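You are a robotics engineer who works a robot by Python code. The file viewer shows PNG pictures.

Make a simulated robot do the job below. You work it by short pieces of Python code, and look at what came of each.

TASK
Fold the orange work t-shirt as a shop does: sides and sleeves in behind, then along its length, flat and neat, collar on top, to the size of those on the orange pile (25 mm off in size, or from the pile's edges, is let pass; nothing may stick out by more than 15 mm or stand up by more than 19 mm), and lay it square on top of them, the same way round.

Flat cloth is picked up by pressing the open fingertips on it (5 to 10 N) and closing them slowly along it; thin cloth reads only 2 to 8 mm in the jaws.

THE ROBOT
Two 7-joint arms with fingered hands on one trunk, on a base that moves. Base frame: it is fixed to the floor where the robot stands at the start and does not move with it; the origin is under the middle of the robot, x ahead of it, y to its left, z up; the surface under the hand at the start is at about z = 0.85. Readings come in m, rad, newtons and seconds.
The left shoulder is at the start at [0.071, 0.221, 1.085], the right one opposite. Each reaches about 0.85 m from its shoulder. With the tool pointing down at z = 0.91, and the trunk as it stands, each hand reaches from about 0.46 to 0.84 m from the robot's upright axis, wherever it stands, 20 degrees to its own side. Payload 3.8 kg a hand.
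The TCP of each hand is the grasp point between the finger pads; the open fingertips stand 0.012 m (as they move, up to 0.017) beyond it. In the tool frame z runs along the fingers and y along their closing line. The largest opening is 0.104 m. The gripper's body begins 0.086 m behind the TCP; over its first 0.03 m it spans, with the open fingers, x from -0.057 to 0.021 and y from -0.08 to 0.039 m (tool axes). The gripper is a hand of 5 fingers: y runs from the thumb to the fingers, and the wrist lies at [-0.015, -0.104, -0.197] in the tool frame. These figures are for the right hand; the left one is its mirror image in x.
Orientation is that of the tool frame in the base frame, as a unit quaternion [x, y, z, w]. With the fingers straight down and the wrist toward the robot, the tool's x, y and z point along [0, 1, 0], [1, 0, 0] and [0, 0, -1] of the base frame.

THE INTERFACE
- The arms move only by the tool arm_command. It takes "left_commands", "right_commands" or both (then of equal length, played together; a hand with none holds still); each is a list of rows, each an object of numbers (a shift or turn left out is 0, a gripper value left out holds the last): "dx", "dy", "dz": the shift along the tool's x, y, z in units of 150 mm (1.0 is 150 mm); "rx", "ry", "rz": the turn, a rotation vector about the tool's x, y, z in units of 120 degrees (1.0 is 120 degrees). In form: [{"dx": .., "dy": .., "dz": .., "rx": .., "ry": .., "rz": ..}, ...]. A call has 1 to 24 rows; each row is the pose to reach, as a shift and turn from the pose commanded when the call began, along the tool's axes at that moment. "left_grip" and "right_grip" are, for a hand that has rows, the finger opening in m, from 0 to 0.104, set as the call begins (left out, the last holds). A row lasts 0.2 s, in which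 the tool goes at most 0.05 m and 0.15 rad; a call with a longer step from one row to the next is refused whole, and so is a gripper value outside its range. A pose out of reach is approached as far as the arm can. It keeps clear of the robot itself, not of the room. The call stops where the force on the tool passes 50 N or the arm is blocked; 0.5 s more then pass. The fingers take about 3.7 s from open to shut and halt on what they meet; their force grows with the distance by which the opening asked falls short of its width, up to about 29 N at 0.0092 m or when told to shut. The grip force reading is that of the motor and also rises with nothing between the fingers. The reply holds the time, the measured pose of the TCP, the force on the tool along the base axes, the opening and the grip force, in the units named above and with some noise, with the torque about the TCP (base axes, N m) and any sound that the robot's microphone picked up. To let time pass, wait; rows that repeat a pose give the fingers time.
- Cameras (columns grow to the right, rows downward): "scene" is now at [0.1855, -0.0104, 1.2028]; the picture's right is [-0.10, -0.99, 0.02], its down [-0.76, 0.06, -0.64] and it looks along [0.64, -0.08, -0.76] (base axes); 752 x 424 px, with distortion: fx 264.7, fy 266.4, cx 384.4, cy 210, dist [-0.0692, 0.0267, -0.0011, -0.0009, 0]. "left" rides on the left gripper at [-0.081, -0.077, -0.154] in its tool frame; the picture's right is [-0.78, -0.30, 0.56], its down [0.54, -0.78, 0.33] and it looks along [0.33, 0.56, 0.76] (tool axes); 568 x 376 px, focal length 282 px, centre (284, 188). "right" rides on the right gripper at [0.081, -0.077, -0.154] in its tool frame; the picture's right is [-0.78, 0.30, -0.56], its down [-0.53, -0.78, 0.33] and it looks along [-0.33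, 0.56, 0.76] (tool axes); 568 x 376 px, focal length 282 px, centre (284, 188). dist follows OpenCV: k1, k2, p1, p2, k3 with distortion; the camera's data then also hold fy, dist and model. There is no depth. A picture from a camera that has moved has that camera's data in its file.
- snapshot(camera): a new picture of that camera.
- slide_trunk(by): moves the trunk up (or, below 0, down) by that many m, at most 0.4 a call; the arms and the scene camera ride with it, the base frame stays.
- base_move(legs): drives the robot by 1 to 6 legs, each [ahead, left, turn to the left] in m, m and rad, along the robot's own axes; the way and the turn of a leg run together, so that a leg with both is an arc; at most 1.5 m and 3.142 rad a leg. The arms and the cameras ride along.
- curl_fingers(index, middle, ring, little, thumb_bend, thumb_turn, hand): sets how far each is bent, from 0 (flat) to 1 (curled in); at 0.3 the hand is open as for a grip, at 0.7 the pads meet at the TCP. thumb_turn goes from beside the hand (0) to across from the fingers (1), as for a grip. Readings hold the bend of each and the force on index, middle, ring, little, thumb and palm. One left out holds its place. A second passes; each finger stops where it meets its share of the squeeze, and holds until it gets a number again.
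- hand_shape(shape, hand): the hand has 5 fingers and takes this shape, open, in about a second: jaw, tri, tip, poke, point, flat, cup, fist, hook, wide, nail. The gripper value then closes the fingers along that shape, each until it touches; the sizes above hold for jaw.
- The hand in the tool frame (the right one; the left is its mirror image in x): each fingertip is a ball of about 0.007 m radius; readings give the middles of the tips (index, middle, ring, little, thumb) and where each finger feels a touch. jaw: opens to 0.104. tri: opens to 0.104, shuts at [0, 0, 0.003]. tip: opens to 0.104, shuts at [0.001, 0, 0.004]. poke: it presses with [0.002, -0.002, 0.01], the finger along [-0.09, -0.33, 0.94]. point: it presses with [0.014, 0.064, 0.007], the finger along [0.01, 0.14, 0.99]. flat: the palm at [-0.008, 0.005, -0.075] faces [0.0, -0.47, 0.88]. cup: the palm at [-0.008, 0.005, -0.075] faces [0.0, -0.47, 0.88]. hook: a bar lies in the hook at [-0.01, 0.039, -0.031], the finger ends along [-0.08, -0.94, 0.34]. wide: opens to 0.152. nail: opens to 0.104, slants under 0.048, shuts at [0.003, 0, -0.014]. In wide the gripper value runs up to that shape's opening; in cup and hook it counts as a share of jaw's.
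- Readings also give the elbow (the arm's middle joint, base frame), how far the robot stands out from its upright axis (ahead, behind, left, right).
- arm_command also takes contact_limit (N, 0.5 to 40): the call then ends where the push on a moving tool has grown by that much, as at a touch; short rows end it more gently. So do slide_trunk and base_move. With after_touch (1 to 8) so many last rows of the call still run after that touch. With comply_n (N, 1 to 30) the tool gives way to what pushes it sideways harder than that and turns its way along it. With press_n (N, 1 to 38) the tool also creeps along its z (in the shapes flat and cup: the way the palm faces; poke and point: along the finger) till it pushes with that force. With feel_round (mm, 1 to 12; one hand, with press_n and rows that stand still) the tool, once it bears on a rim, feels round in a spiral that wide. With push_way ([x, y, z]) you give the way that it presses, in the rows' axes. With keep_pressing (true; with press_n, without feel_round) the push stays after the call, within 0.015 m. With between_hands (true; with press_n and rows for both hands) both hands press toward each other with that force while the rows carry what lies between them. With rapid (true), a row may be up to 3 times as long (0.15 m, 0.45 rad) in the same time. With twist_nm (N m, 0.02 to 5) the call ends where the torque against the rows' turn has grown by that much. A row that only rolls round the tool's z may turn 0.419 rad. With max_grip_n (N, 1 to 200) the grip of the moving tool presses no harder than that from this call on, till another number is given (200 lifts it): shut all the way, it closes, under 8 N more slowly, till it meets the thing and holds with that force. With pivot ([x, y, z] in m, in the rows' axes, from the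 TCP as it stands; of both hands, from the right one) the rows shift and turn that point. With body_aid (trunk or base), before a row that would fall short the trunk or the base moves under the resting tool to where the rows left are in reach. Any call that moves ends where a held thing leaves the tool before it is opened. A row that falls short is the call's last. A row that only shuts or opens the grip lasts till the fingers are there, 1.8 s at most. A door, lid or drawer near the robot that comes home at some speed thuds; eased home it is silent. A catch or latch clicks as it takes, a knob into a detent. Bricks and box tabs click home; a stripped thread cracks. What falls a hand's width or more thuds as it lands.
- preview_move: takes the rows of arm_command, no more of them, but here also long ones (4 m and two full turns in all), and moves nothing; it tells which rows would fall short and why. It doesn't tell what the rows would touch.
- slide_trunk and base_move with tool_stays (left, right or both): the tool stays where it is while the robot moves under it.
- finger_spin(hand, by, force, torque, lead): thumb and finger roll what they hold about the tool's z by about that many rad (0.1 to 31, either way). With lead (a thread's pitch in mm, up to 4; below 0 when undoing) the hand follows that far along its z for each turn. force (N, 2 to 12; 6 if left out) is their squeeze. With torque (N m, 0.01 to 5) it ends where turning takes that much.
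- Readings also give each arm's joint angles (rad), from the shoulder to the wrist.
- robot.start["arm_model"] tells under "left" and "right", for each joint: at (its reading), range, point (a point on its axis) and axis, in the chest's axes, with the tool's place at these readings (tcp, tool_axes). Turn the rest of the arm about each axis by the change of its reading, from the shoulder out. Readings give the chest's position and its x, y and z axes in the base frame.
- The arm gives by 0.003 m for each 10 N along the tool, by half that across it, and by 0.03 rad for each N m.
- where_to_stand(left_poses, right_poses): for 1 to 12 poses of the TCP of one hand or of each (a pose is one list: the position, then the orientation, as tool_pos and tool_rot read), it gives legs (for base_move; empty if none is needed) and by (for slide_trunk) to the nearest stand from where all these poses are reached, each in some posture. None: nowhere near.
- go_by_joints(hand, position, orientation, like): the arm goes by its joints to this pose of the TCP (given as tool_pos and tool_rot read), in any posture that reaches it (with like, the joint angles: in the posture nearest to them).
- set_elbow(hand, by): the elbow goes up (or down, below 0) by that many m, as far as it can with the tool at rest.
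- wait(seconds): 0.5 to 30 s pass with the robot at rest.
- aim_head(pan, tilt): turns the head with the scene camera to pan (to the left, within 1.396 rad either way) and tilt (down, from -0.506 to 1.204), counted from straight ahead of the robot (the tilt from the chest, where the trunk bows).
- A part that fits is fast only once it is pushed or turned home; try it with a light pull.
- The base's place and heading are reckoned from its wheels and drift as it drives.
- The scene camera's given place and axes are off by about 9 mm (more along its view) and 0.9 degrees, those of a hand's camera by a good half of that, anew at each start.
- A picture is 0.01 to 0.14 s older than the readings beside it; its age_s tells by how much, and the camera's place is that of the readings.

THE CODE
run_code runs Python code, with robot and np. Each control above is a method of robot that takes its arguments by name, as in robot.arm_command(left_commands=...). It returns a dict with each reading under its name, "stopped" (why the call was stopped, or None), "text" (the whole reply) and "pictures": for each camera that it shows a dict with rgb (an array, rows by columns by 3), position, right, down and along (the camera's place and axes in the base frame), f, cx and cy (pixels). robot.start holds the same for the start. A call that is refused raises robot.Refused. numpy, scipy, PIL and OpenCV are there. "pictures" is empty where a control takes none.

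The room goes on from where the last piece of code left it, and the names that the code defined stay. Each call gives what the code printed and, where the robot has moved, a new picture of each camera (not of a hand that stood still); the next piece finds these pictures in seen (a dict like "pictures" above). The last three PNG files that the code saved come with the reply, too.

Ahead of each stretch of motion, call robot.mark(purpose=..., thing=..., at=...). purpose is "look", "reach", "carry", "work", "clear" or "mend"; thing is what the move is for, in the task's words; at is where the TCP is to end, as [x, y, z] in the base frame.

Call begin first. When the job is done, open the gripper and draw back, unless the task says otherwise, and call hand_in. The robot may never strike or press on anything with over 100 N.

Request:
begin()

```text
The code runs in /workdir/runs/start0.
time: 0.0
left_tool_pos: [0.4543, 0.0746, 1.1427]
left_tool_rot: [0.71, 0.705, -0.001, 0.002]
left_ft_force: [0.0, 0.0, 0.0]
left_ft_torque: [0.0, 0.0, 0.0]
left_gripper_width: 0.1038
left_gripper_force: 0.0
left_shape: jaw
left_bend: [0.3, 0.3, 0.3, 0.3, 0.3, 0.97]
left_finger forces: [0.0, 0.0, 0.0, 0.1, 0.0, 0.0]
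left_fingertips: [[-0.0055, 0.0576, 0.0021], [0.011, 0.0588, 0.0035], [0.0282, 0.0606, 0.0], [0.0432, 0.0571, -0.019], [0.0004, -0.0587, 0.0018]]
left_joint angles: [2.363, 0.705, -1.391, 1.946, 1.573, -1.707, 1.232]
left_elbow: [0.2711, 0.388, 1.221]
right_tool_pos: [0.52, -0.3256, 1.0834]
right_tool_rot: [0.705, 0.709, 0.0, -0.004]
right_ft_force: [0.0, 0.0, 0.0]
right_ft_torque: [0.0, 0.0, 0.0]
right_gripper_width: 0.1038
right_gripper_force: 0.1
right_shape: jaw
right_bend: [0.3, 0.3, 0.3, 0.3, 0.3, 0.97]
right_finger forces: [0.1, 0.1, 0.0, 0.1, 0.1, 0.0]
right_fingertips: [[0.0061, 0.0582, 0.0028], [-0.0111, 0.0593, 0.0042], [-0.0279, 0.0593, 0.0005], [-0.0432, 0.0566, -0.0187], [-0.0004, -0.059, 0.0028]]
right_joint angles: [0.049, 2.039, 0.503, 1.876, 1.796, -1.14, 0.546]
right_elbow: [0.1211, -0.4749, 1.2229]
trunk travel left (down, up): [-0.169, 0.287]
robot x, y, heading: [-0.0032, -0.0043, 0.003]
stands out: [0.6, 0.33, 0.45, 0.55]
chest position: [0.0326, -0.0001, 1.0932]
chest axes: [[0.9768, 0.0, -0.2142], [0.0, 1.0, 0.0001], [0.2142, 0.0, 0.9768]]
head pan, tilt: [-0.106, 0.656]
at 0 s; pictures: scene, right, left
```

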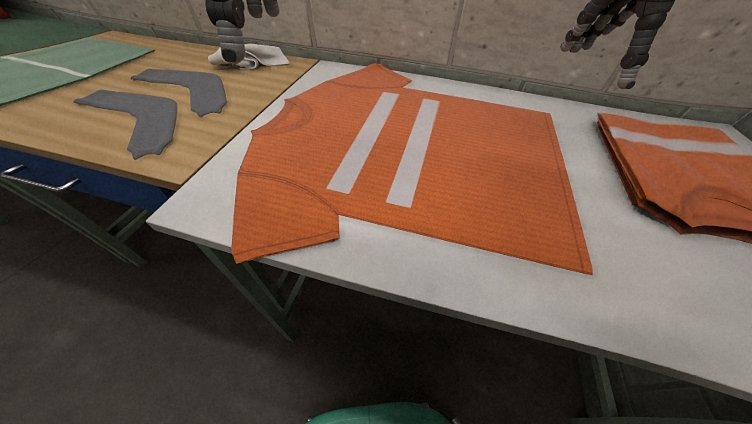

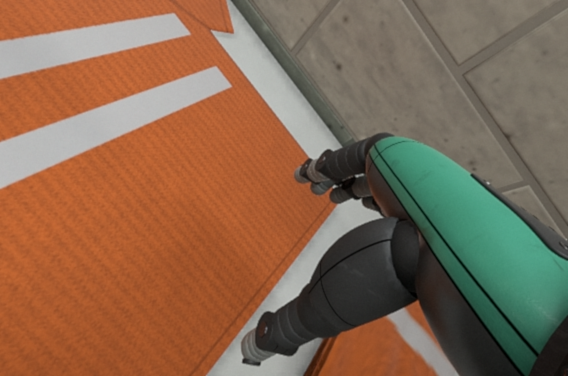

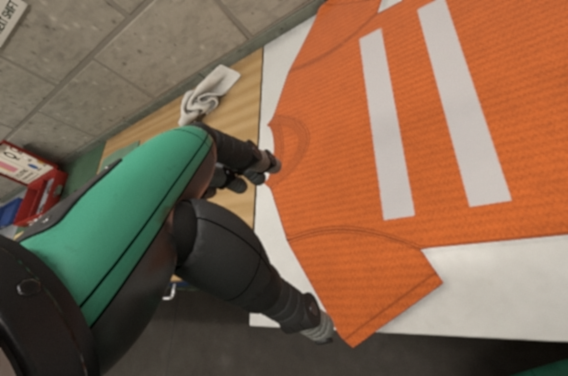

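```python
import numpy as np, cv2, json
from PIL import Image
s=robot.start
for k,v in s.items():
    if k not in ('pictures','text'): print(k, v)
for k,p in s['pictures'].items():
    print(k,{a:(b if a!='rgb' else b.shape) for a,b in p.items()})
    Image.fromarray(p['rgb']).save(f'start_{k}.png')
p=s['pictures']['scene']
Image.fromarray(p['rgb']).resize((1880,1060),Image.LANCZOS).save('big.png')
print([m for m in dir(robot) if not m.startswith('_')])
```

```text
stopped None
time 0.0
left_tool_pos [0.4543, 0.0746, 1.1427]
left_tool_rot [0.71, 0.705, -0.001, 0.002]
left_ft_force [0.0, 0.0, 0.0]
left_ft_torque [0.0, 0.0, 0.0]
left_gripper_width 0.1038
left_gripper_force 0.0
left_shape jaw
left_bend [0.3, 0.3, 0.3, 0.3, 0.3, 0.97]
left_finger forces [0.0, 0.0, 0.0, 0.1, 0.0, 0.0]
left_fingertips [[-0.0055, 0.0576, 0.0021], [0.011, 0.0588, 0.0035], [0.0282, 0.0606, 0.0], [0.0432, 0.0571, -0.019], [0.0004, -0.0587, 0.0018]]
left_joint angles [2.363, 0.705, -1.391, 1.946, 1.573, -1.707, 1.232]
left_elbow [0.2711, 0.388, 1.221]
right_tool_pos [0.52, -0.3256, 1.0834]
right_tool_rot [0.705, 0.709, 0.0, -0.004]
right_ft_force [0.0, 0.0, 0.0]
right_ft_torque [0.0, 0.0, 0.0]
right_gripper_width 0.1038
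right_gripper_force 0.1
right_shape jaw
right_bend [0.3, 0.3, 0.3, 0.3, 0.3, 0.97]
right_finger forces [0.1, 0.1, 0.0, 0.1, 0.1, 0.0]
right_fingertips [[0.0061, 0.0582, 0.0028], [-0.0111, 0.0593, 0.0042], [-0.0279, 0.0593, 0.0005], [-0.0432, 0.0566, -0.0187], [-0.0004, -0.059, 0.0028]]
right_joint angles [0.049, 2.039, 0.503, 1.876, 1.796, -1.14, 0.546]
right_elbow [0.1211, -0.4749, 1.2229]
trunk travel left (down, up) [-0.169, 0.287]
robot x, y, heading [-0.0032, -0.0043, 0.003]
stands out [0.6, 0.33, 0.45, 0.55]
chest position [0.0326, -0.0001, 1.0932]
chest axes [[0.9768, 0.0, -0.2142], [0.0, 1.0, 0.0001], [0.2142, 0.0, 0.9768]]
head pan, tilt [-0.106, 0.656]
arm_model {'left': {'at': [2.363, 0.70494, -1.39015, 1.94534, 1.57237, -1.70728, 1.2329], 'range': [[-1.15192, 2.96706], [-0.40143, 2.56563], [-2.56563, 2.56563], [0.03491, 2.51327], [-2.86234, 2.86234], [-2.00713, 2.00713], [-3.00197, 3.00197]], 'point': [[0.0397, 0.1521, 0.0002], [0.0397, 0.2212, 0.0002], [0.0865, 0.2779, 0.0477], [0.2053, 0.3882, 0.1757], [0.2342, 0.2999, 0.2328], [0.2568, 0.0915, 0.3089], [0.2987, 0.091, 0.2732]], 'axis': [[0.0, -1.0, 0.0001], [-0.7121, 0.0, 0.7021], [-0.5348, -0.648, -0.5423], [0.7822, -0.1369, -0.6078], [-0.1017, 0.9344, -0.3414], [-0.6158, -0.3287, -0.7161], [-0.7602, 0.009, 0.6497]], 'slides': [False, False, False, False, False, False, False], 'tcp': [0.4013, 0.0746, 0.1389], 'tool_axes': [[0.0087, 1.0, -0.0036], [0.9763, -0.0078, 0.2162], [0.2161, -0.0054, -0.9764]]}, 'right': {'at': [0.04957, 2.03942, 0.50265, 1.87623, 1.79682, -1.14005, 0.54594], 'range': [[-1.15192, 2.96706], [-0.40143, 2.56563], [-2.56563, 2.56563], [0.03491, 2.51327], [-2.86234, 2.86234], [-2.00713, 2.00713], [-3.00197, 3.00197]], 'point': [[0.0397, -0.152, 0.0002], [0.0397, -0.221, 0.0002], [0.0377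, -0.2992, 0.0397], [0.0583, -0.4751, 0.1459], [0.1515, -0.4484, 0.196], [0.3346, -0.3423, 0.2664], [0.3761, -0.3419, 0.2303]], 'axis': [[0.0, -1.0, 0.0001], [-0.9988, 0.0, -0.0499], [-0.0225, -0.8922, 0.4511], [-0.5202, 0.3958, 0.7568], [0.821, 0.4758, 0.3155], [0.3457, -0.8542, 0.3884], [0.7556, 0.0081, -0.655]], 'slides': [False, False, False, False, False, False, False], 'tcp': [0.4779, -0.3256, 0.0954], 'tool_axes': [[-0.0066, 1.0, 0.0047], [0.9778, 0.0055, 0.2093], [0.2093, 0.006, -0.9778]]}}
scene {'position': array([ 0.1855, -0.0104,  1.2028]), 'right': array([-0.1039, -0.9943,  0.0227]), 'down': array([-0.7624,  0.0649, -0.6438]), 'along': array([ 0.6387, -0.0842, -0.7648]), 'f': 264.7, 'cx': 384.4, 'cy': 210.0, 'fy': 266.4, 'dist': array([-0.0692,  0.0267, -0.0011, -0.0009,  0.    ]), 'model': 'radial', 'age_s': 0.051, 'rgb': (424, 752, 3)}
right {'position': array([ 0.4445, -0.2454,  1.2382]), 'right': array([ 0.3023, -0.7774,  0.5516]), 'down': array([-0.776 , -0.5367, -0.3312]), 'along': array([ 0.5535, -0.3279, -0.7656]), 'f': 281.6, 'cx': 284.0, 'cy': 188.0, 'age_s': 0.05, 'rgb': (376, 568, 3)}
left {'position': array([ 0.3763, -0.0042,  1.2965]), 'right': array([-0.3018, -0.7771, -0.5523]), 'down': array([-0.7714,  0.5394, -0.3375]), 'along': array([ 0.5602,  0.3243, -0.7623]), 'f': 281.6, 'cx': 284.0, 'cy': 188.0, 'age_s': 0.048, 'rgb': (376, 568, 3)}
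['Refused', 'start']
at 0 s; pictures: start_right.png, start_left.png, big.png
```

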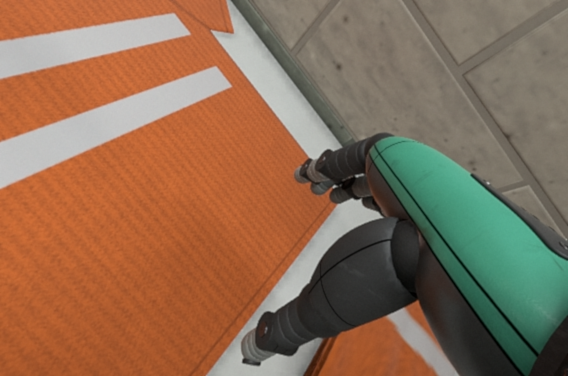

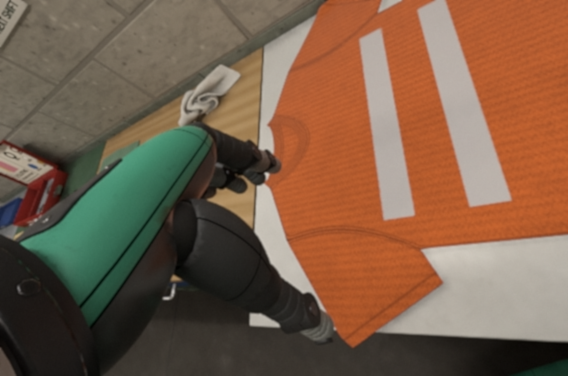

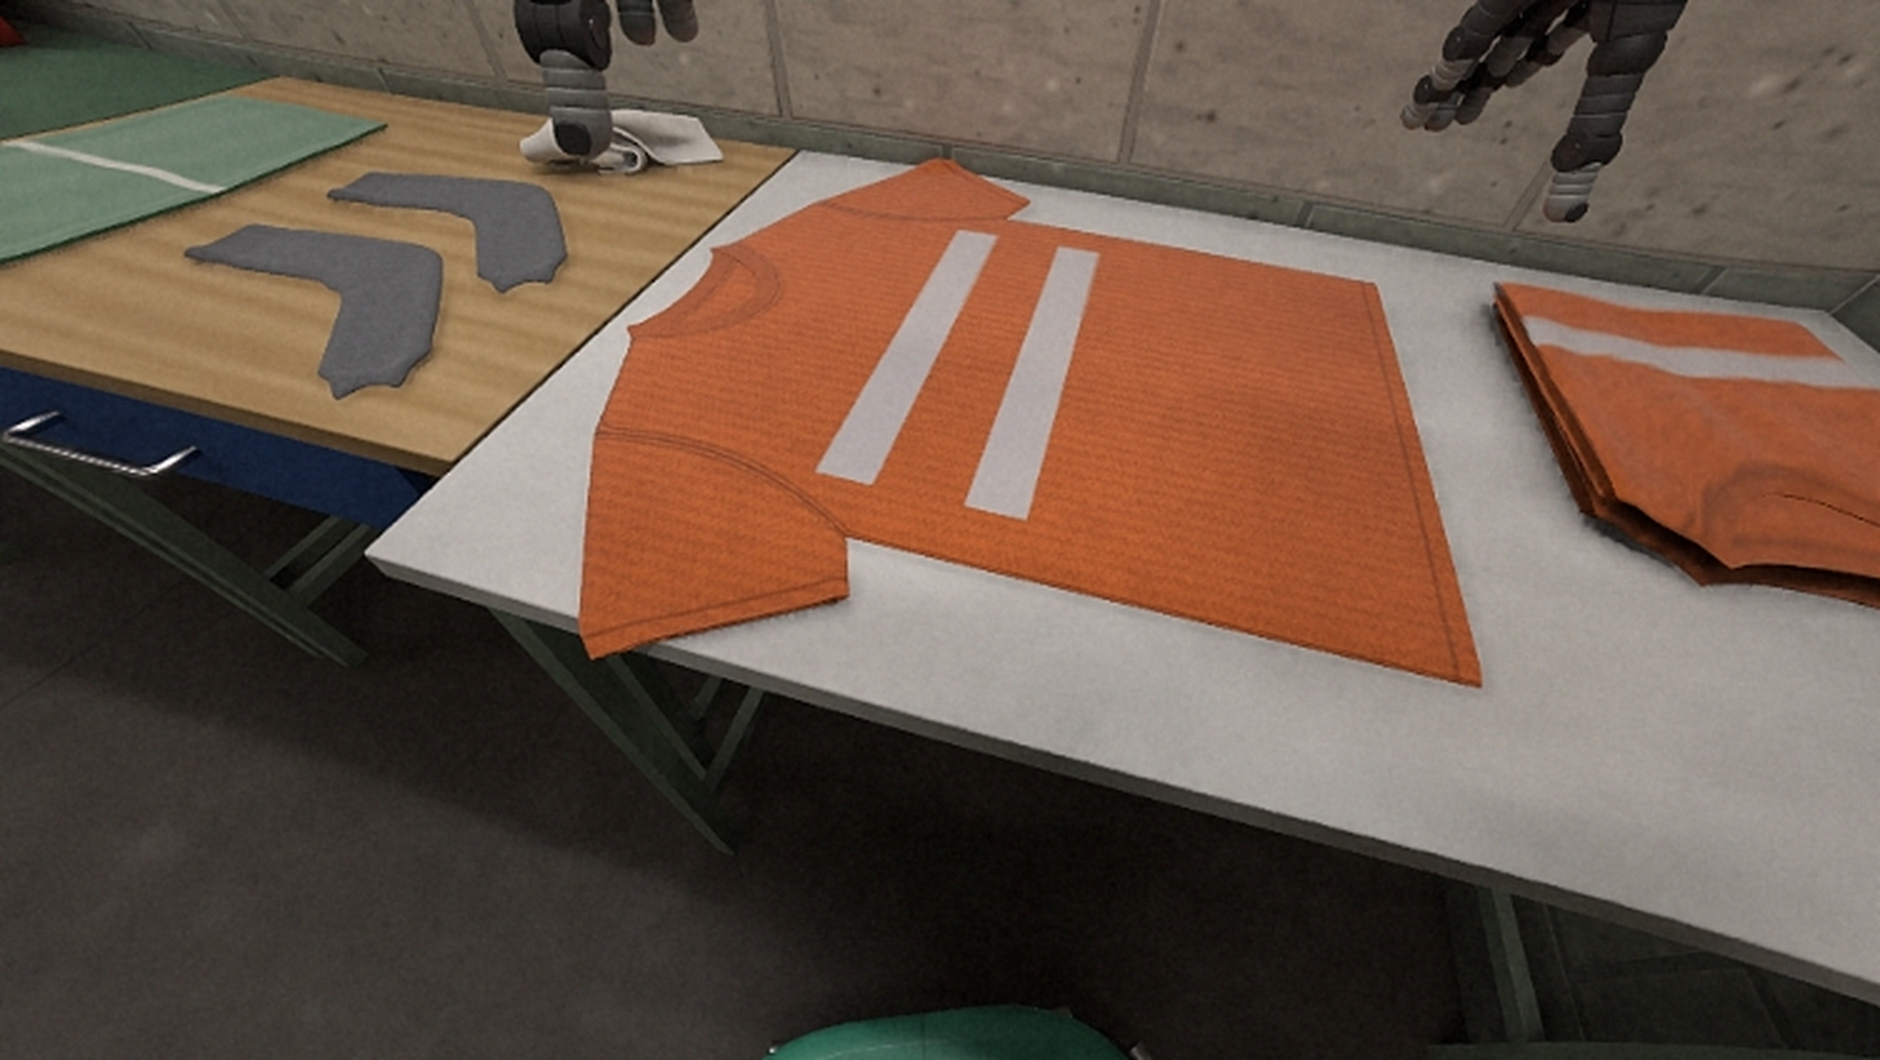

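```python
def project(p,P):
    P=np.asarray(P,float); d=P-p['position']
    x=d@p['right']; y=d@p['down']; z=d@p['along']
    x=x/z;y=y/z
    if 'dist' in p:
        k1,k2,p1,p2,k3=p['dist']; r2=x*x+y*y
        f=1+k1*r2+k2*r2*r2+k3*r2**3
        x,y=x*f+2*p1*x*y+p2*(r2+2*x*x), y*f+p1*(r2+2*y*y)+2*p2*x*y
    return np.stack([p['f']*x+p['cx'],p.get('fy',p['f'])*y+p['cy']],-1),z
def ray(p,u,v):
    K=np.array([[p['f'],0,p['cx']],[0,p.get('fy',p['f']),p['cy']],[0,0,1]])
    q=cv2.undistortPointsIter(np.array([[[u,v]]],float),K,np.array(p.get('dist',np.zeros(5)),float),None,None,(3,50,1e-9))[0,0]
    d=p['right']*q[0]+p['down']*q[1]+p['along']; return d/np.linalg.norm(d)
def back(p,u,v,z=0.85):
    d=ray(p,u,v); return p['position']+d*(z-p['position'][2])/d[2]
def top(p,name=None,z=0.85,xr=(0.2,1.1),yr=(-0.9,0.6),res=0.001,grid=True):
    xs=np.arange(xr[1],xr[0],-res); ys=np.arange(yr[1],yr[0],-res)
    X,Y=np.meshgrid(xs,ys,indexing='ij')
    uv,zz=project(p,np.stack([X,Y,np.full_like(X,z)],-1))
    uv[zz<0.02]=-1
    im=cv2.remap(p['rgb'],uv[...,0].astype('f4'),uv[...,1].astype('f4'),cv2.INTER_CUBIC)
    if grid:
        im=im.copy(); ov=im.copy()
        for x in np.arange(np.ceil(xr[0]*10)/10,xr[1],0.1):
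            r=int(round((xr[1]-x)/res)); cv2.line(ov,(0,r),(im.shape[1],r),(0,255,255),1); cv2.putText(im,f'{x:.1f}',(2,r-2),0,0.5,(0,255,255),1);cv2.putText(ov,f'{x:.1f}',(2,r-2),0,0.5,(0,255,255),1)
        for y in np.arange(np.ceil(yr[0]*10)/10,yr[1],0.1):
            c=int(round((yr[1]-y)/res)); cv2.line(ov,(c,0),(c,im.shape[0]),(0,255,255),1); cv2.putText(im,f'{y:.1f}',(c+2,12),0,0.5,(0,255,255),1);cv2.putText(ov,f'{y:.1f}',(c+2,12),0,0.5,(0,255,255),1)
        im=cv2.addWeighted(im,0.65,ov,0.35,0)
    if name: Image.fromarray(im).save(name)
    return im
S0=s['pictures']
top(S0['scene'],'t0.png')
robot.mark(purpose='look',thing='orange pile',at=[0.52,-0.3256,1.0834])
r=robot.aim_head(pan=-0.75,tilt=0.62)
print(r['text'])
S1=robot.snapshot(camera='scene')['pictures']['scene']
top(S1,'t1.png',yr=(-1.2,0.3))
Image.fromarray(S1['rgb']).resize((1880,1060),Image.LANCZOS).save('big.png')
```

```text
time: 1.4
left_tool_pos: [0.4543, 0.0746, 1.1427]
left_tool_rot: [0.71, 0.705, -0.001, 0.002]
left_ft_force: [0.0, 0.0, 0.0]
left_ft_torque: [0.0, 0.0, 0.0]
left_gripper_width: 0.1038
left_gripper_force: 0.1
left_shape: jaw
left_bend: [0.3, 0.3, 0.3, 0.3, 0.3, 0.97]
left_finger forces: [0.0, 0.0, 0.1, 0.0, 0.0, 0.0]
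left_fingertips: [[-0.0055, 0.0576, 0.0021], [0.011, 0.0588, 0.0035], [0.0282, 0.0606, 0.0], [0.0432, 0.0571, -0.019], [0.0004, -0.0587, 0.0018]]
left_joint angles: [2.363, 0.705, -1.391, 1.946, 1.573, -1.707, 1.232]
left_elbow: [0.2711, 0.388, 1.221]
right_tool_pos: [0.5199, -0.3256, 1.0834]
right_tool_rot: [0.705, 0.709, 0.0, -0.004]
right_ft_force: [0.1, 0.0, 0.0]
right_ft_torque: [-0.01, 0.02, 0.01]
right_gripper_width: 0.1038
right_gripper_force: 0.1
right_shape: jaw
right_bend: [0.3, 0.3, 0.3, 0.3, 0.3, 0.97]
right_finger forces: [0.1, 0.1, 0.0, 0.0, 0.0, 0.0]
right_fingertips: [[0.0061, 0.0582, 0.0028], [-0.0111, 0.0593, 0.0042], [-0.0279, 0.0593, 0.0005], [-0.0432, 0.0566, -0.0187], [-0.0004, -0.059, 0.0028]]
right_joint angles: [0.049, 2.039, 0.503, 1.876, 1.796, -1.14, 0.546]
right_elbow: [0.1211, -0.4749, 1.2229]
trunk travel left (down, up): [-0.169, 0.287]
robot x, y, heading: [-0.0032, -0.0043, 0.003]
stands out: [0.6, 0.33, 0.45, 0.55]
chest position: [0.0325, -0.0001, 1.0932]
chest axes: [[0.9768, 0.0, -0.2142], [0.0, 1.0, 0.0001], [0.2142, 0.0, 0.9768]]
head pan, tilt: [-0.749, 0.62]
at 1 s; pictures: scene, t0.png, t1.png, big.png
```

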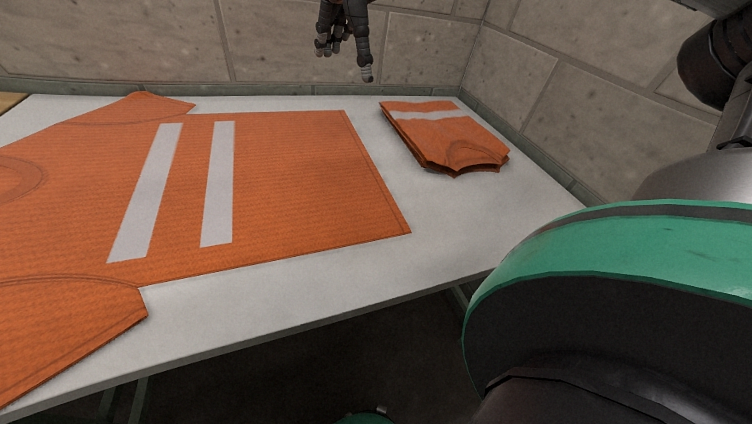

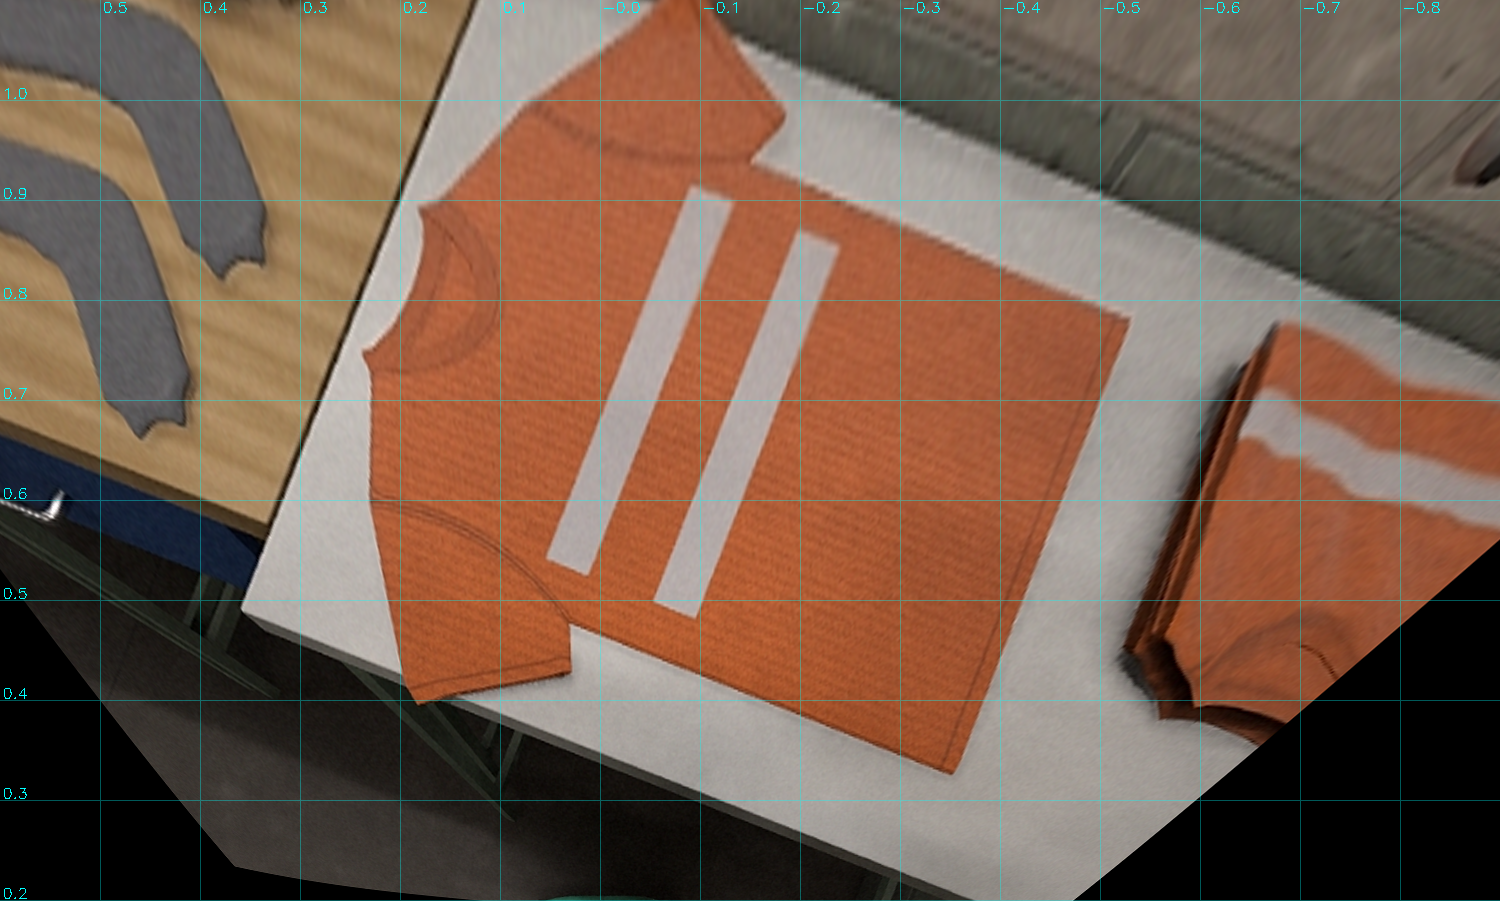

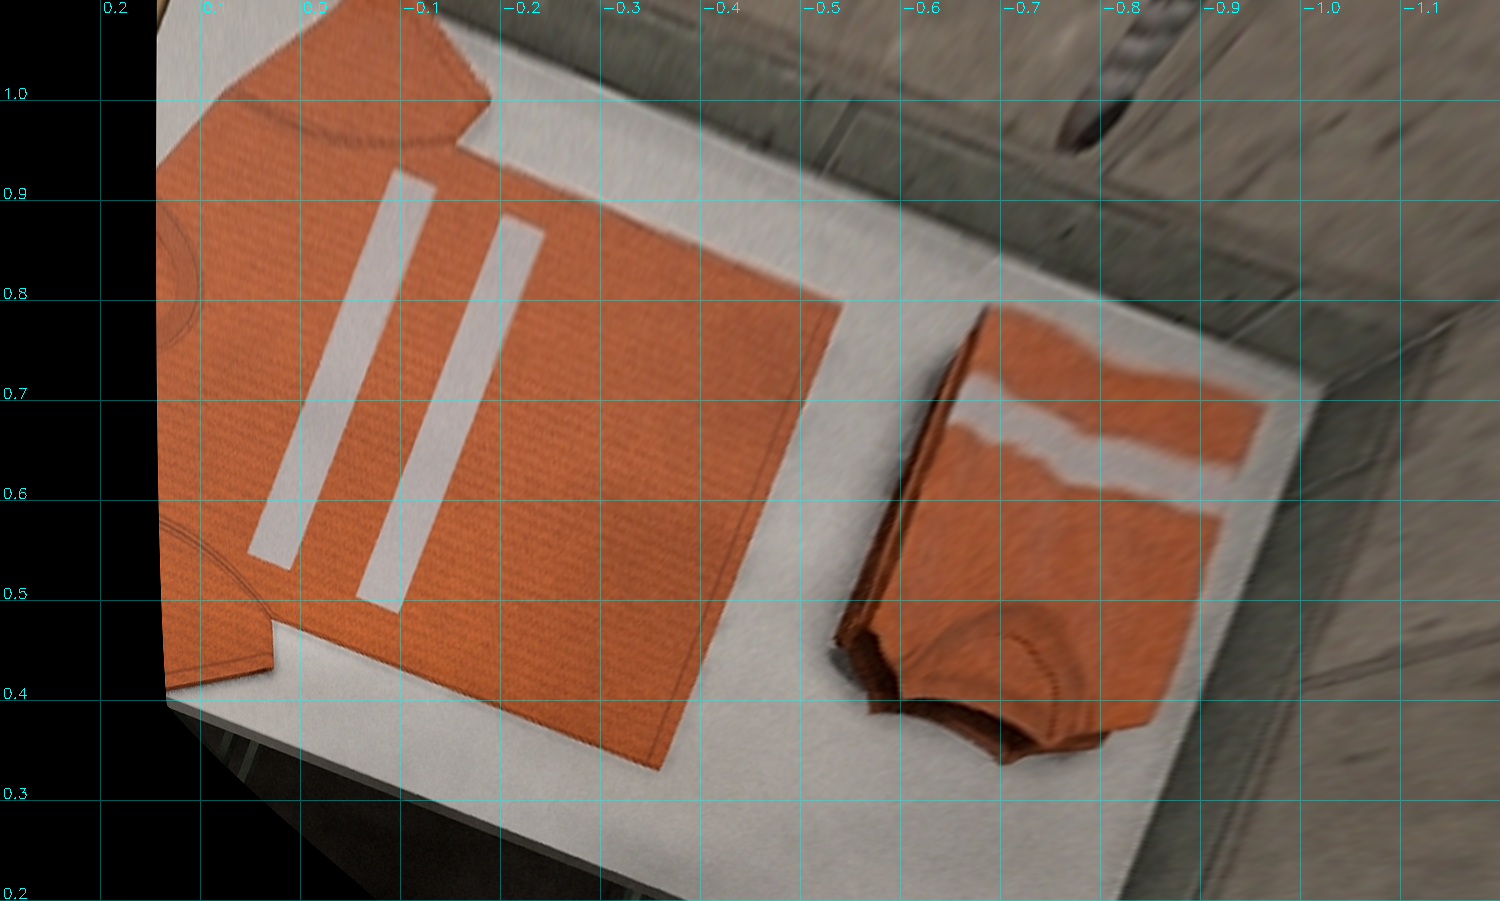

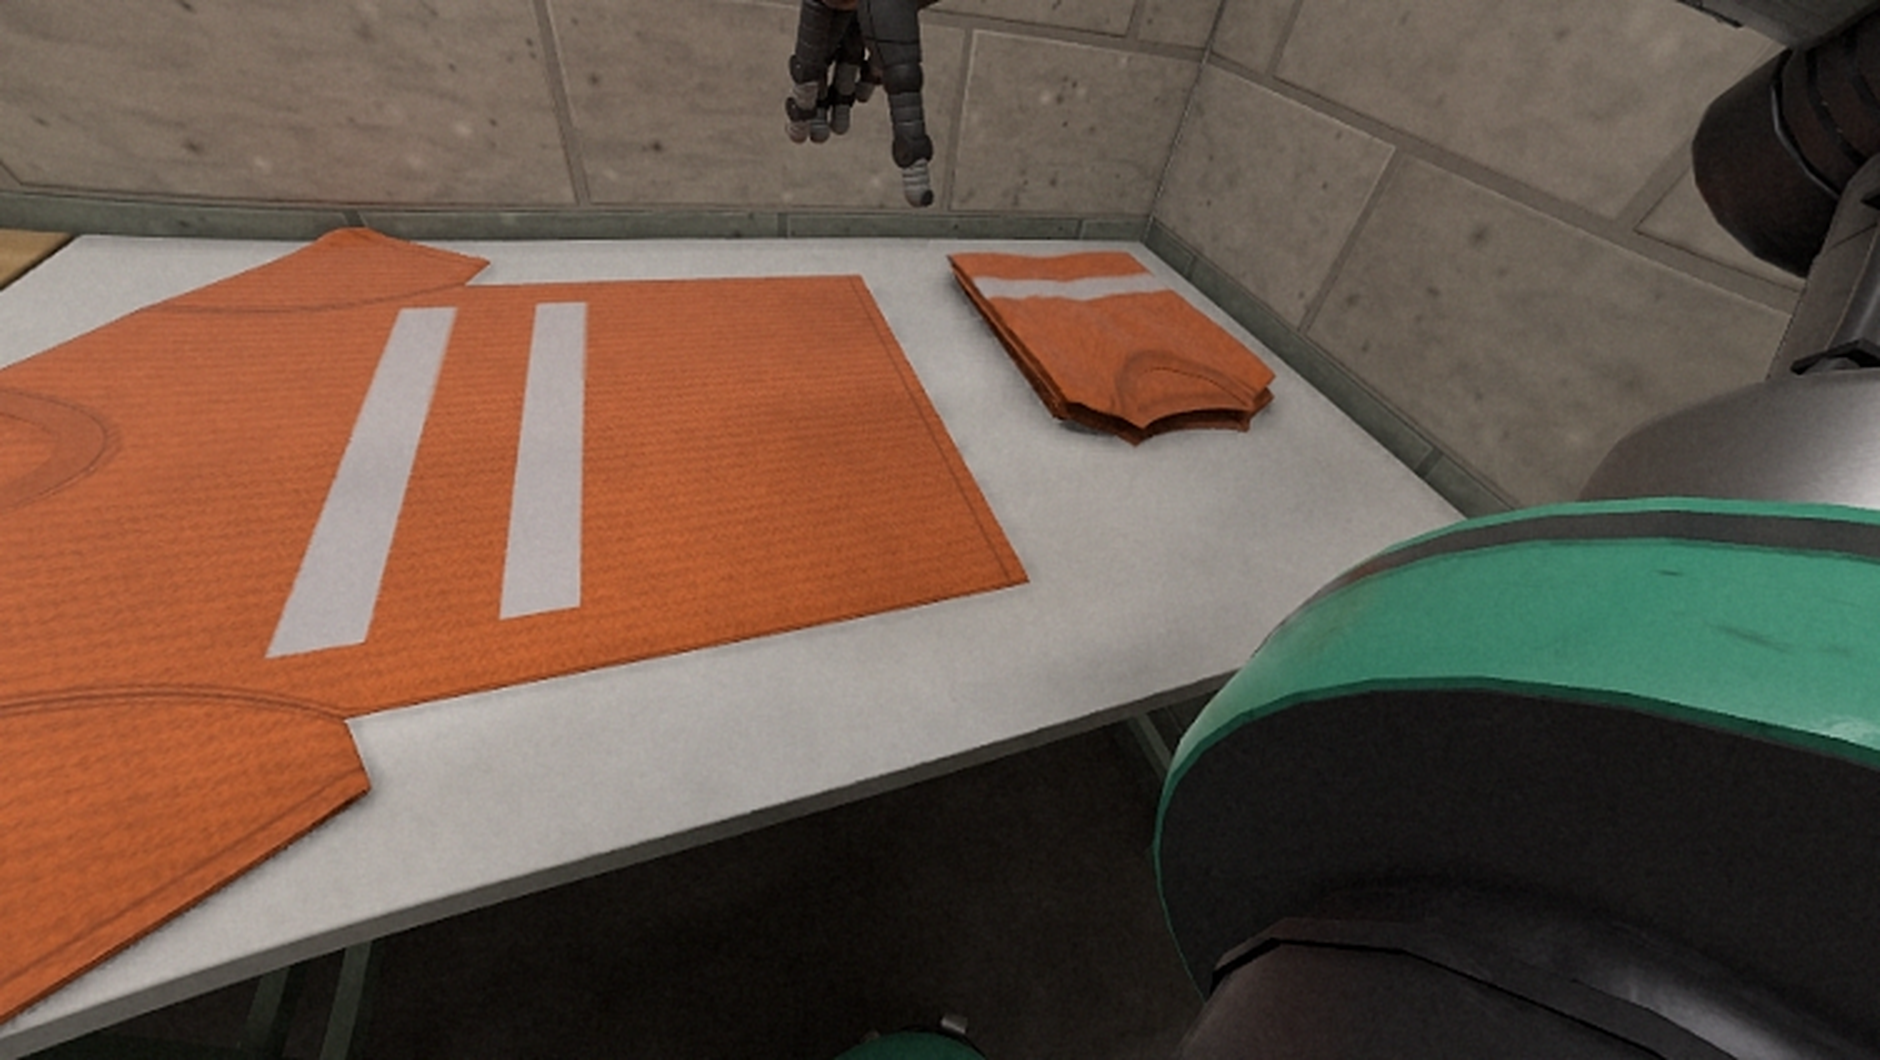

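```python
def crop(p,box,k,name,gain=None):
    a=p['rgb'][box[1]:box[3],box[0]:box[2]]
    im=Image.fromarray(a).resize((a.shape[1]*k,a.shape[0]*k),Image.BICUBIC)
    if gain:
        b=np.array(im).astype(float); m=np.median(b,axis=(0,1)); im=Image.fromarray(np.clip((b-m)*gain+m,0,255).astype('u1'))
    im.save(name)
def avg(cam,n=8):
    ps=[robot.snapshot(camera=cam)['pictures'][cam] for i in range(n)]
    p=dict(ps[-1]); p['rgb']=np.mean([q['rgb'].astype(float) for q in ps],0).round().astype('u1'); return p
crop(S0['scene'],(230,70,350,170),10,'c0.png',2)
L1=avg('left'); S1=avg('scene')
crop(L1,(230,80,360,210),8,'c1.png',2)
crop(S1,(370,85,530,195),9,'c2.png',1.5)
```

```text
at 1 s; pictures: c0.png, c1.png, c2.png
```

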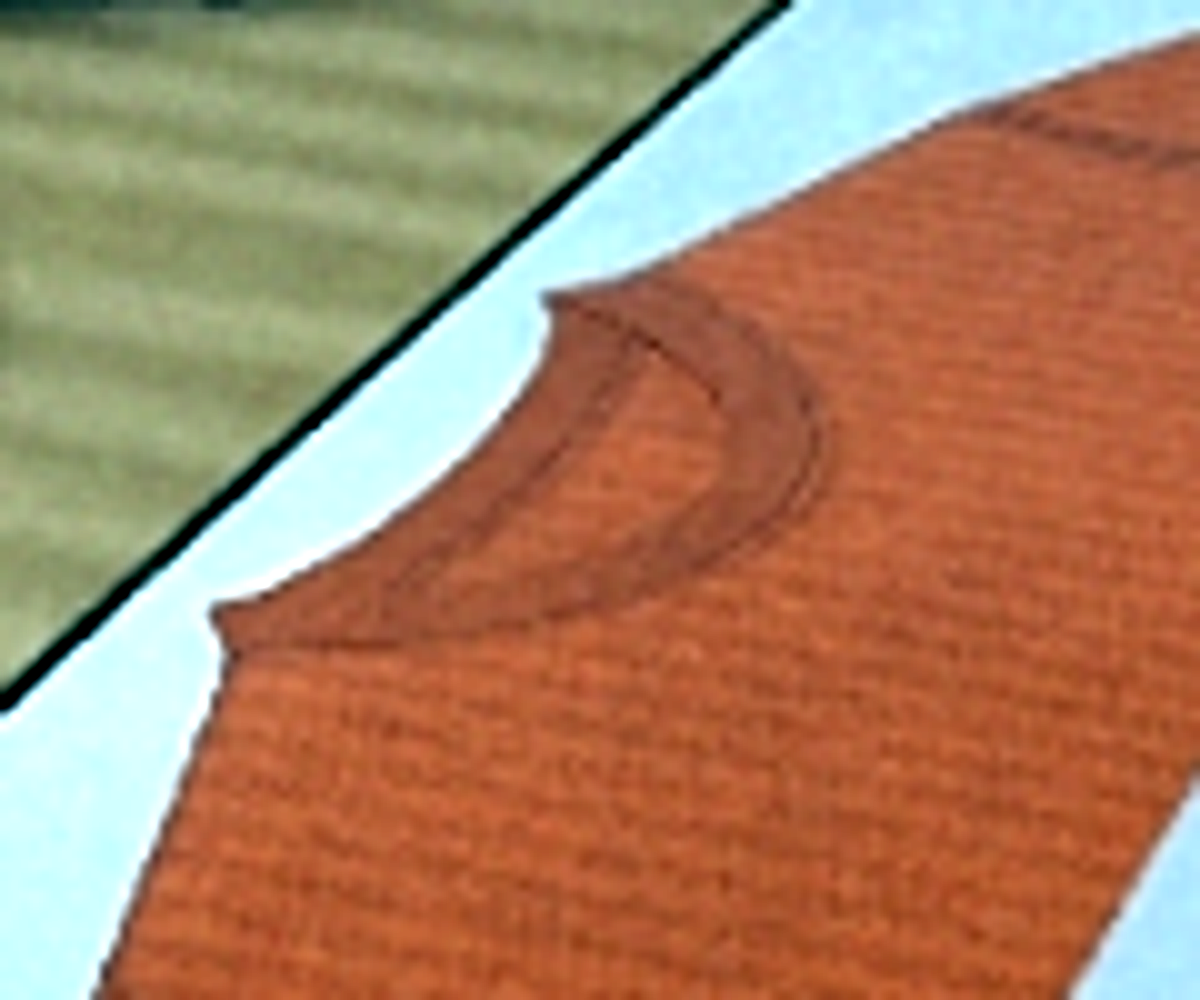

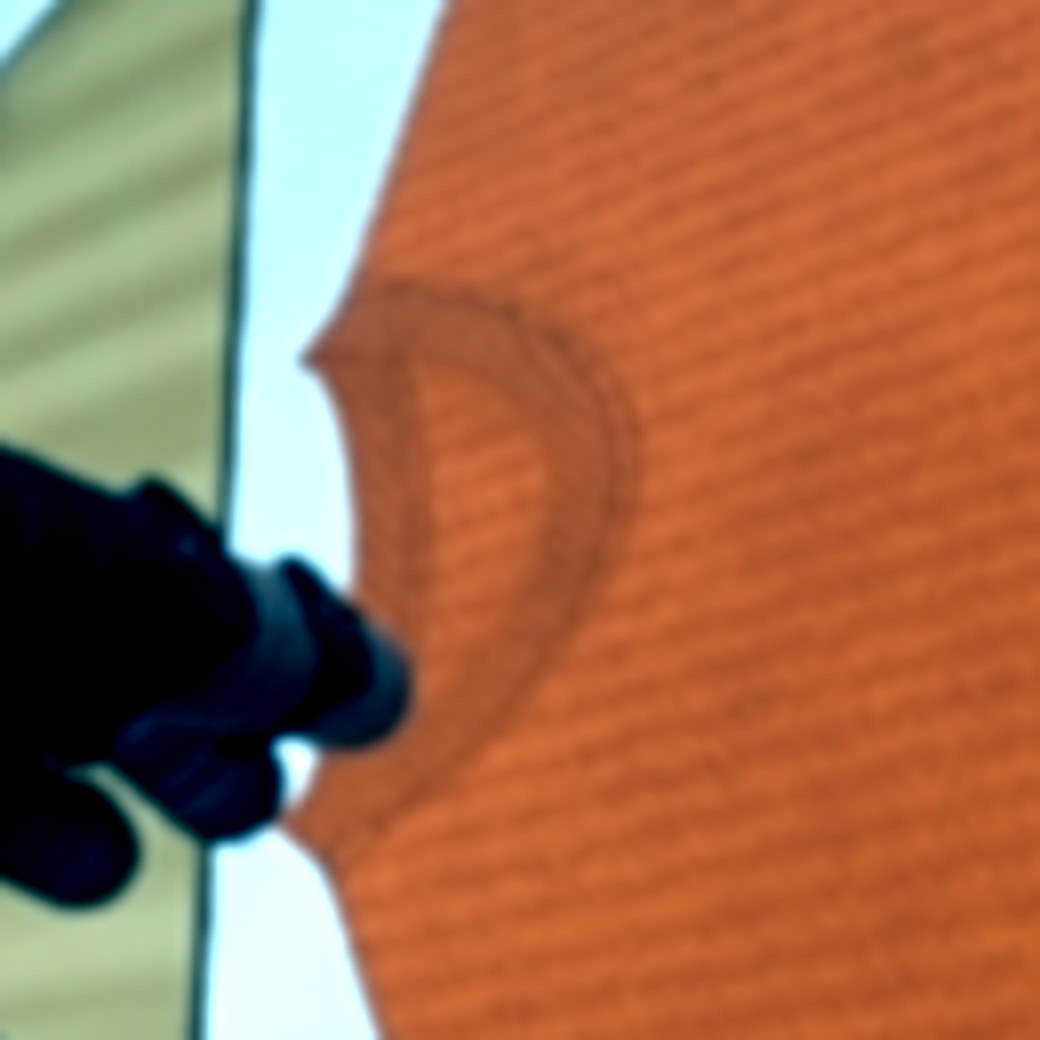

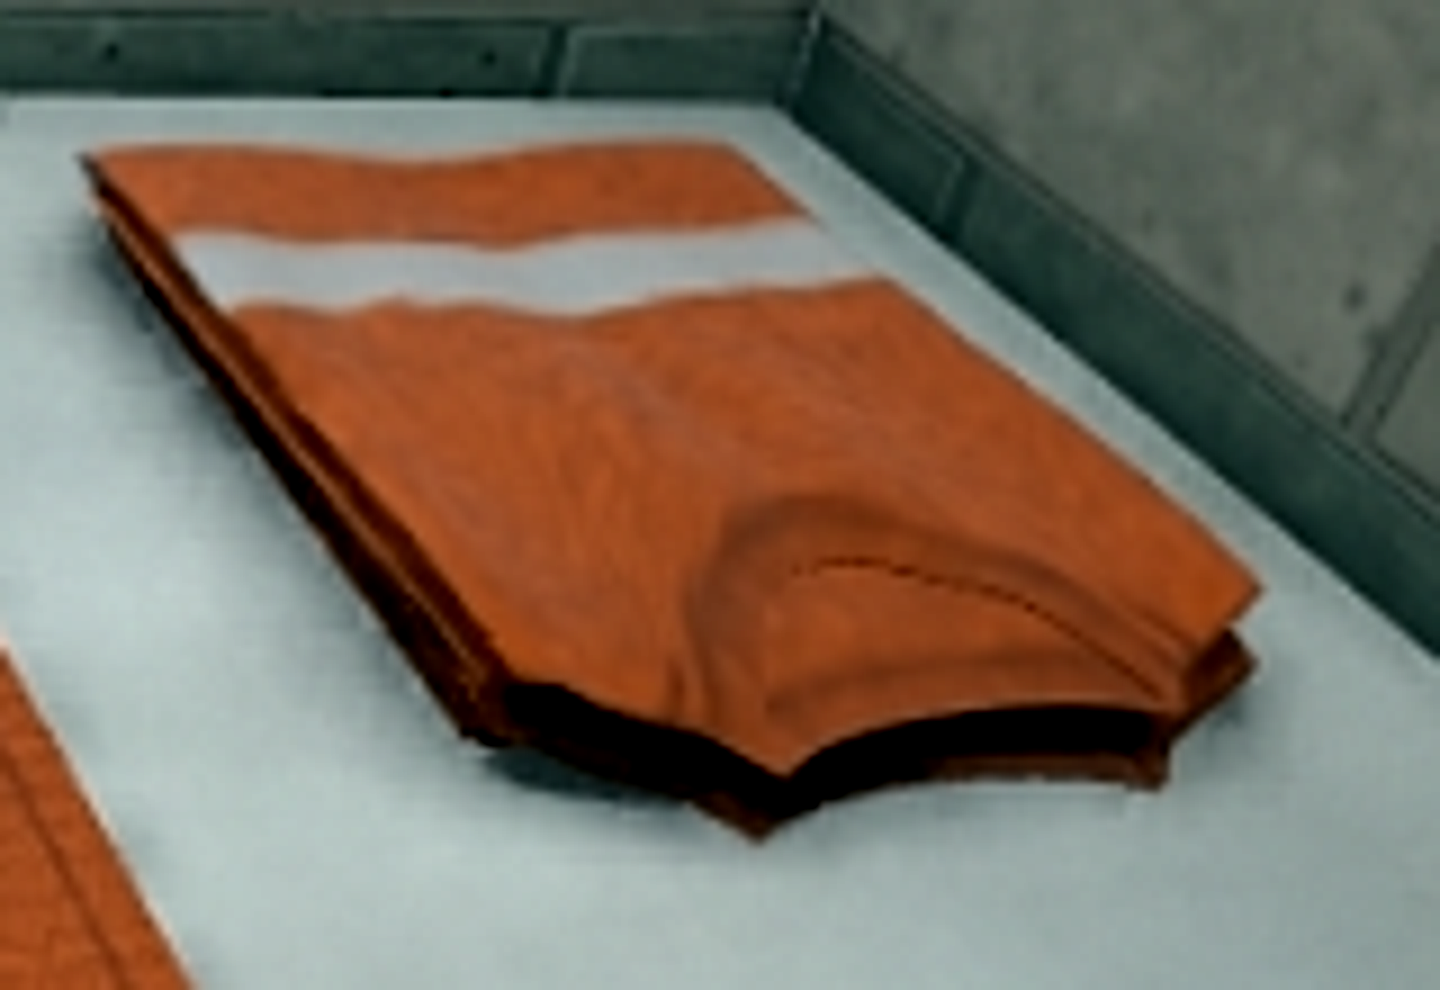

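```python
R1=avg('right')
views={'S0':S0['scene'],'S1':S1,'L':L1,'R':R1}
pts={
 'S0':{'s1nl':(326.5,188),'s1nr':(349,193.5),'s2nl':(386,202),'s2nr':(410.5,207.5),'s1fl':(383,92),'s1fr':(398.5,94),'s2fl':(423,98.5),'s2fr':(439.5,101),'hemn':(592.5,274.5),'hemf':(550.5,112.5),'apn':(338.5,214.5),'apf':(403,87),'slnr':(339,238.5),'slfr':(412,81),'slnt':(236.5,263),'coln':(251,130.5),'colf':(284,99),'tbl':(146,221.5)},
 'S1':{'s1nl':(106,263),'s1nr':(146,256.5),'s2nl':(199.5,247),'s2nr':(231.5,242.5),'s1fl':(160,123),'s1fr':(182.5,122.5),'s2fl':(214,121),'s2fr':(234.5,120.5),'hemn':(411.5,232.5),'hemf':(344,109.5),'apn':(138,287),'apf':(186,114),'slnr':(148,315.5),'slfr':(196,104)},
 'L':{'s1nl':(384,219.5),'s1nr':(414.5,215.5),'s2nl':(470,207),'s2nr':(511,201),'s1fl':(359,37),'s1fr':(381,28),'s2fl':(417,10),'apn':(421,249),'slnr':(443,282),'slnt':(352,348),'colf':(267.5,124.5),'coln':(265,183)},
 'R':{'s1fl':(174,13),'s1fr':(191,34),'s2fl':(217,66),'s2fr':(232,86),'apf':(211,30),'slfr':(234,33)}}
def refine(p,uv,w=3):
    g=p['rgb'][...,2].astype('f4')
    c=np.array([[uv]],'f4'); cv2.cornerSubPix(g,c,(w,w),(-1,-1),(3,40,0.001)); c=c[0,0]
    return c.astype(float) if np.linalg.norm(c-uv)<2 else np.array(uv,float)
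ptr={v:{k:refine(views[v],uv) for k,uv in d.items()} for v,d in pts.items()}
def tri(obs):
    A=np.zeros((3,3));b=np.zeros(3)
    for p,uv in obs:
        d=ray(p,*uv);M=np.eye(3)-np.outer(d,d);A+=M;b+=M@p['position']
    return np.linalg.solve(A,b)
for k in pts['S0']:
    print(k,*[f"{v}:{np.round(back(views[v],*ptr[v][k])[:2],3)}" for v in views if k in ptr[v]])
    obs=[(views[v],ptr[v][k]) for v in ('S0','L','R') if k in ptr[v]]
    if len(obs)>1: print('    tri',tri(obs).round(3))
crop(S0['scene'],(220,190,360,280),10,'c0.png')
crop(S1,(90,80,230,130),10,'c1.png')
Image.fromarray(R1['rgb']).resize((1704,1128),Image.BICUBIC).save('c2.png')
```

```text
s1nl S0:[0.542 0.054] S1:[0.548 0.053] L:[0.541 0.046]
    tri [0.539 0.05  0.852]
s1nr S0:[0.525 0.013] S1:[0.531 0.011] L:[0.524 0.003]
    tri [0.523 0.008 0.853]
s2nl S0:[ 0.5   -0.053] S1:[ 0.504 -0.055] L:[ 0.497 -0.063]
    tri [ 0.496 -0.057  0.855]
s2nr S0:[ 0.482 -0.095] S1:[ 0.487 -0.097] L:[ 0.48  -0.106]
    tri [ 0.478 -0.099  0.856]
s1fl S0:[ 0.915 -0.091] S1:[ 0.93  -0.093] L:[ 0.92  -0.107] R:[ 0.905 -0.09 ]
    tri [ 0.894 -0.095  0.864]
s1fr S0:[ 0.898 -0.133] S1:[ 0.912 -0.136] L:[ 0.903 -0.151] R:[ 0.888 -0.132]
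    tri [ 0.877 -0.137  0.864]
s2fl S0:[ 0.87  -0.197] S1:[ 0.885 -0.202] L:[ 0.877 -0.216] R:[ 0.864 -0.197]
    tri [ 0.854 -0.199  0.863]
s2fr S0:[ 0.854 -0.239] S1:[ 0.868 -0.245] R:[ 0.848 -0.24 ]
    tri [ 0.848 -0.239  0.852]
hemn S0:[ 0.325 -0.352] S1:[ 0.329 -0.359]
hemf S0:[ 0.781 -0.53 ] S1:[ 0.795 -0.542]
apn S0:[0.477 0.03 ] S1:[0.481 0.029] L:[0.476 0.022]
    tri [0.475 0.026 0.852]
apf S0:[ 0.941 -0.151] S1:[ 0.957 -0.156] R:[ 0.933 -0.15 ]
    tri [ 0.93  -0.15   0.854]
slnr S0:[0.428 0.029] S1:[0.432 0.026] L:[0.426 0.021]
    tri [0.426 0.024 0.854]
slfr S0:[ 0.983 -0.186] S1:[ 1.    -0.191] R:[ 0.971 -0.184]
    tri [ 0.966 -0.184  0.856]
slnt S0:[0.395 0.182] L:[0.397 0.177]
    tri [0.396 0.18  0.849]
coln S0:[0.747 0.239] L:[0.749 0.227]
    tri [0.751 0.235 0.847]
colf S0:[0.893 0.183] L:[0.891 0.167]
    tri [0.89  0.174 0.851]
tbl S0:[0.491 0.36 ]
at 1 s; pictures: c0.png, c1.png, c2.png
```

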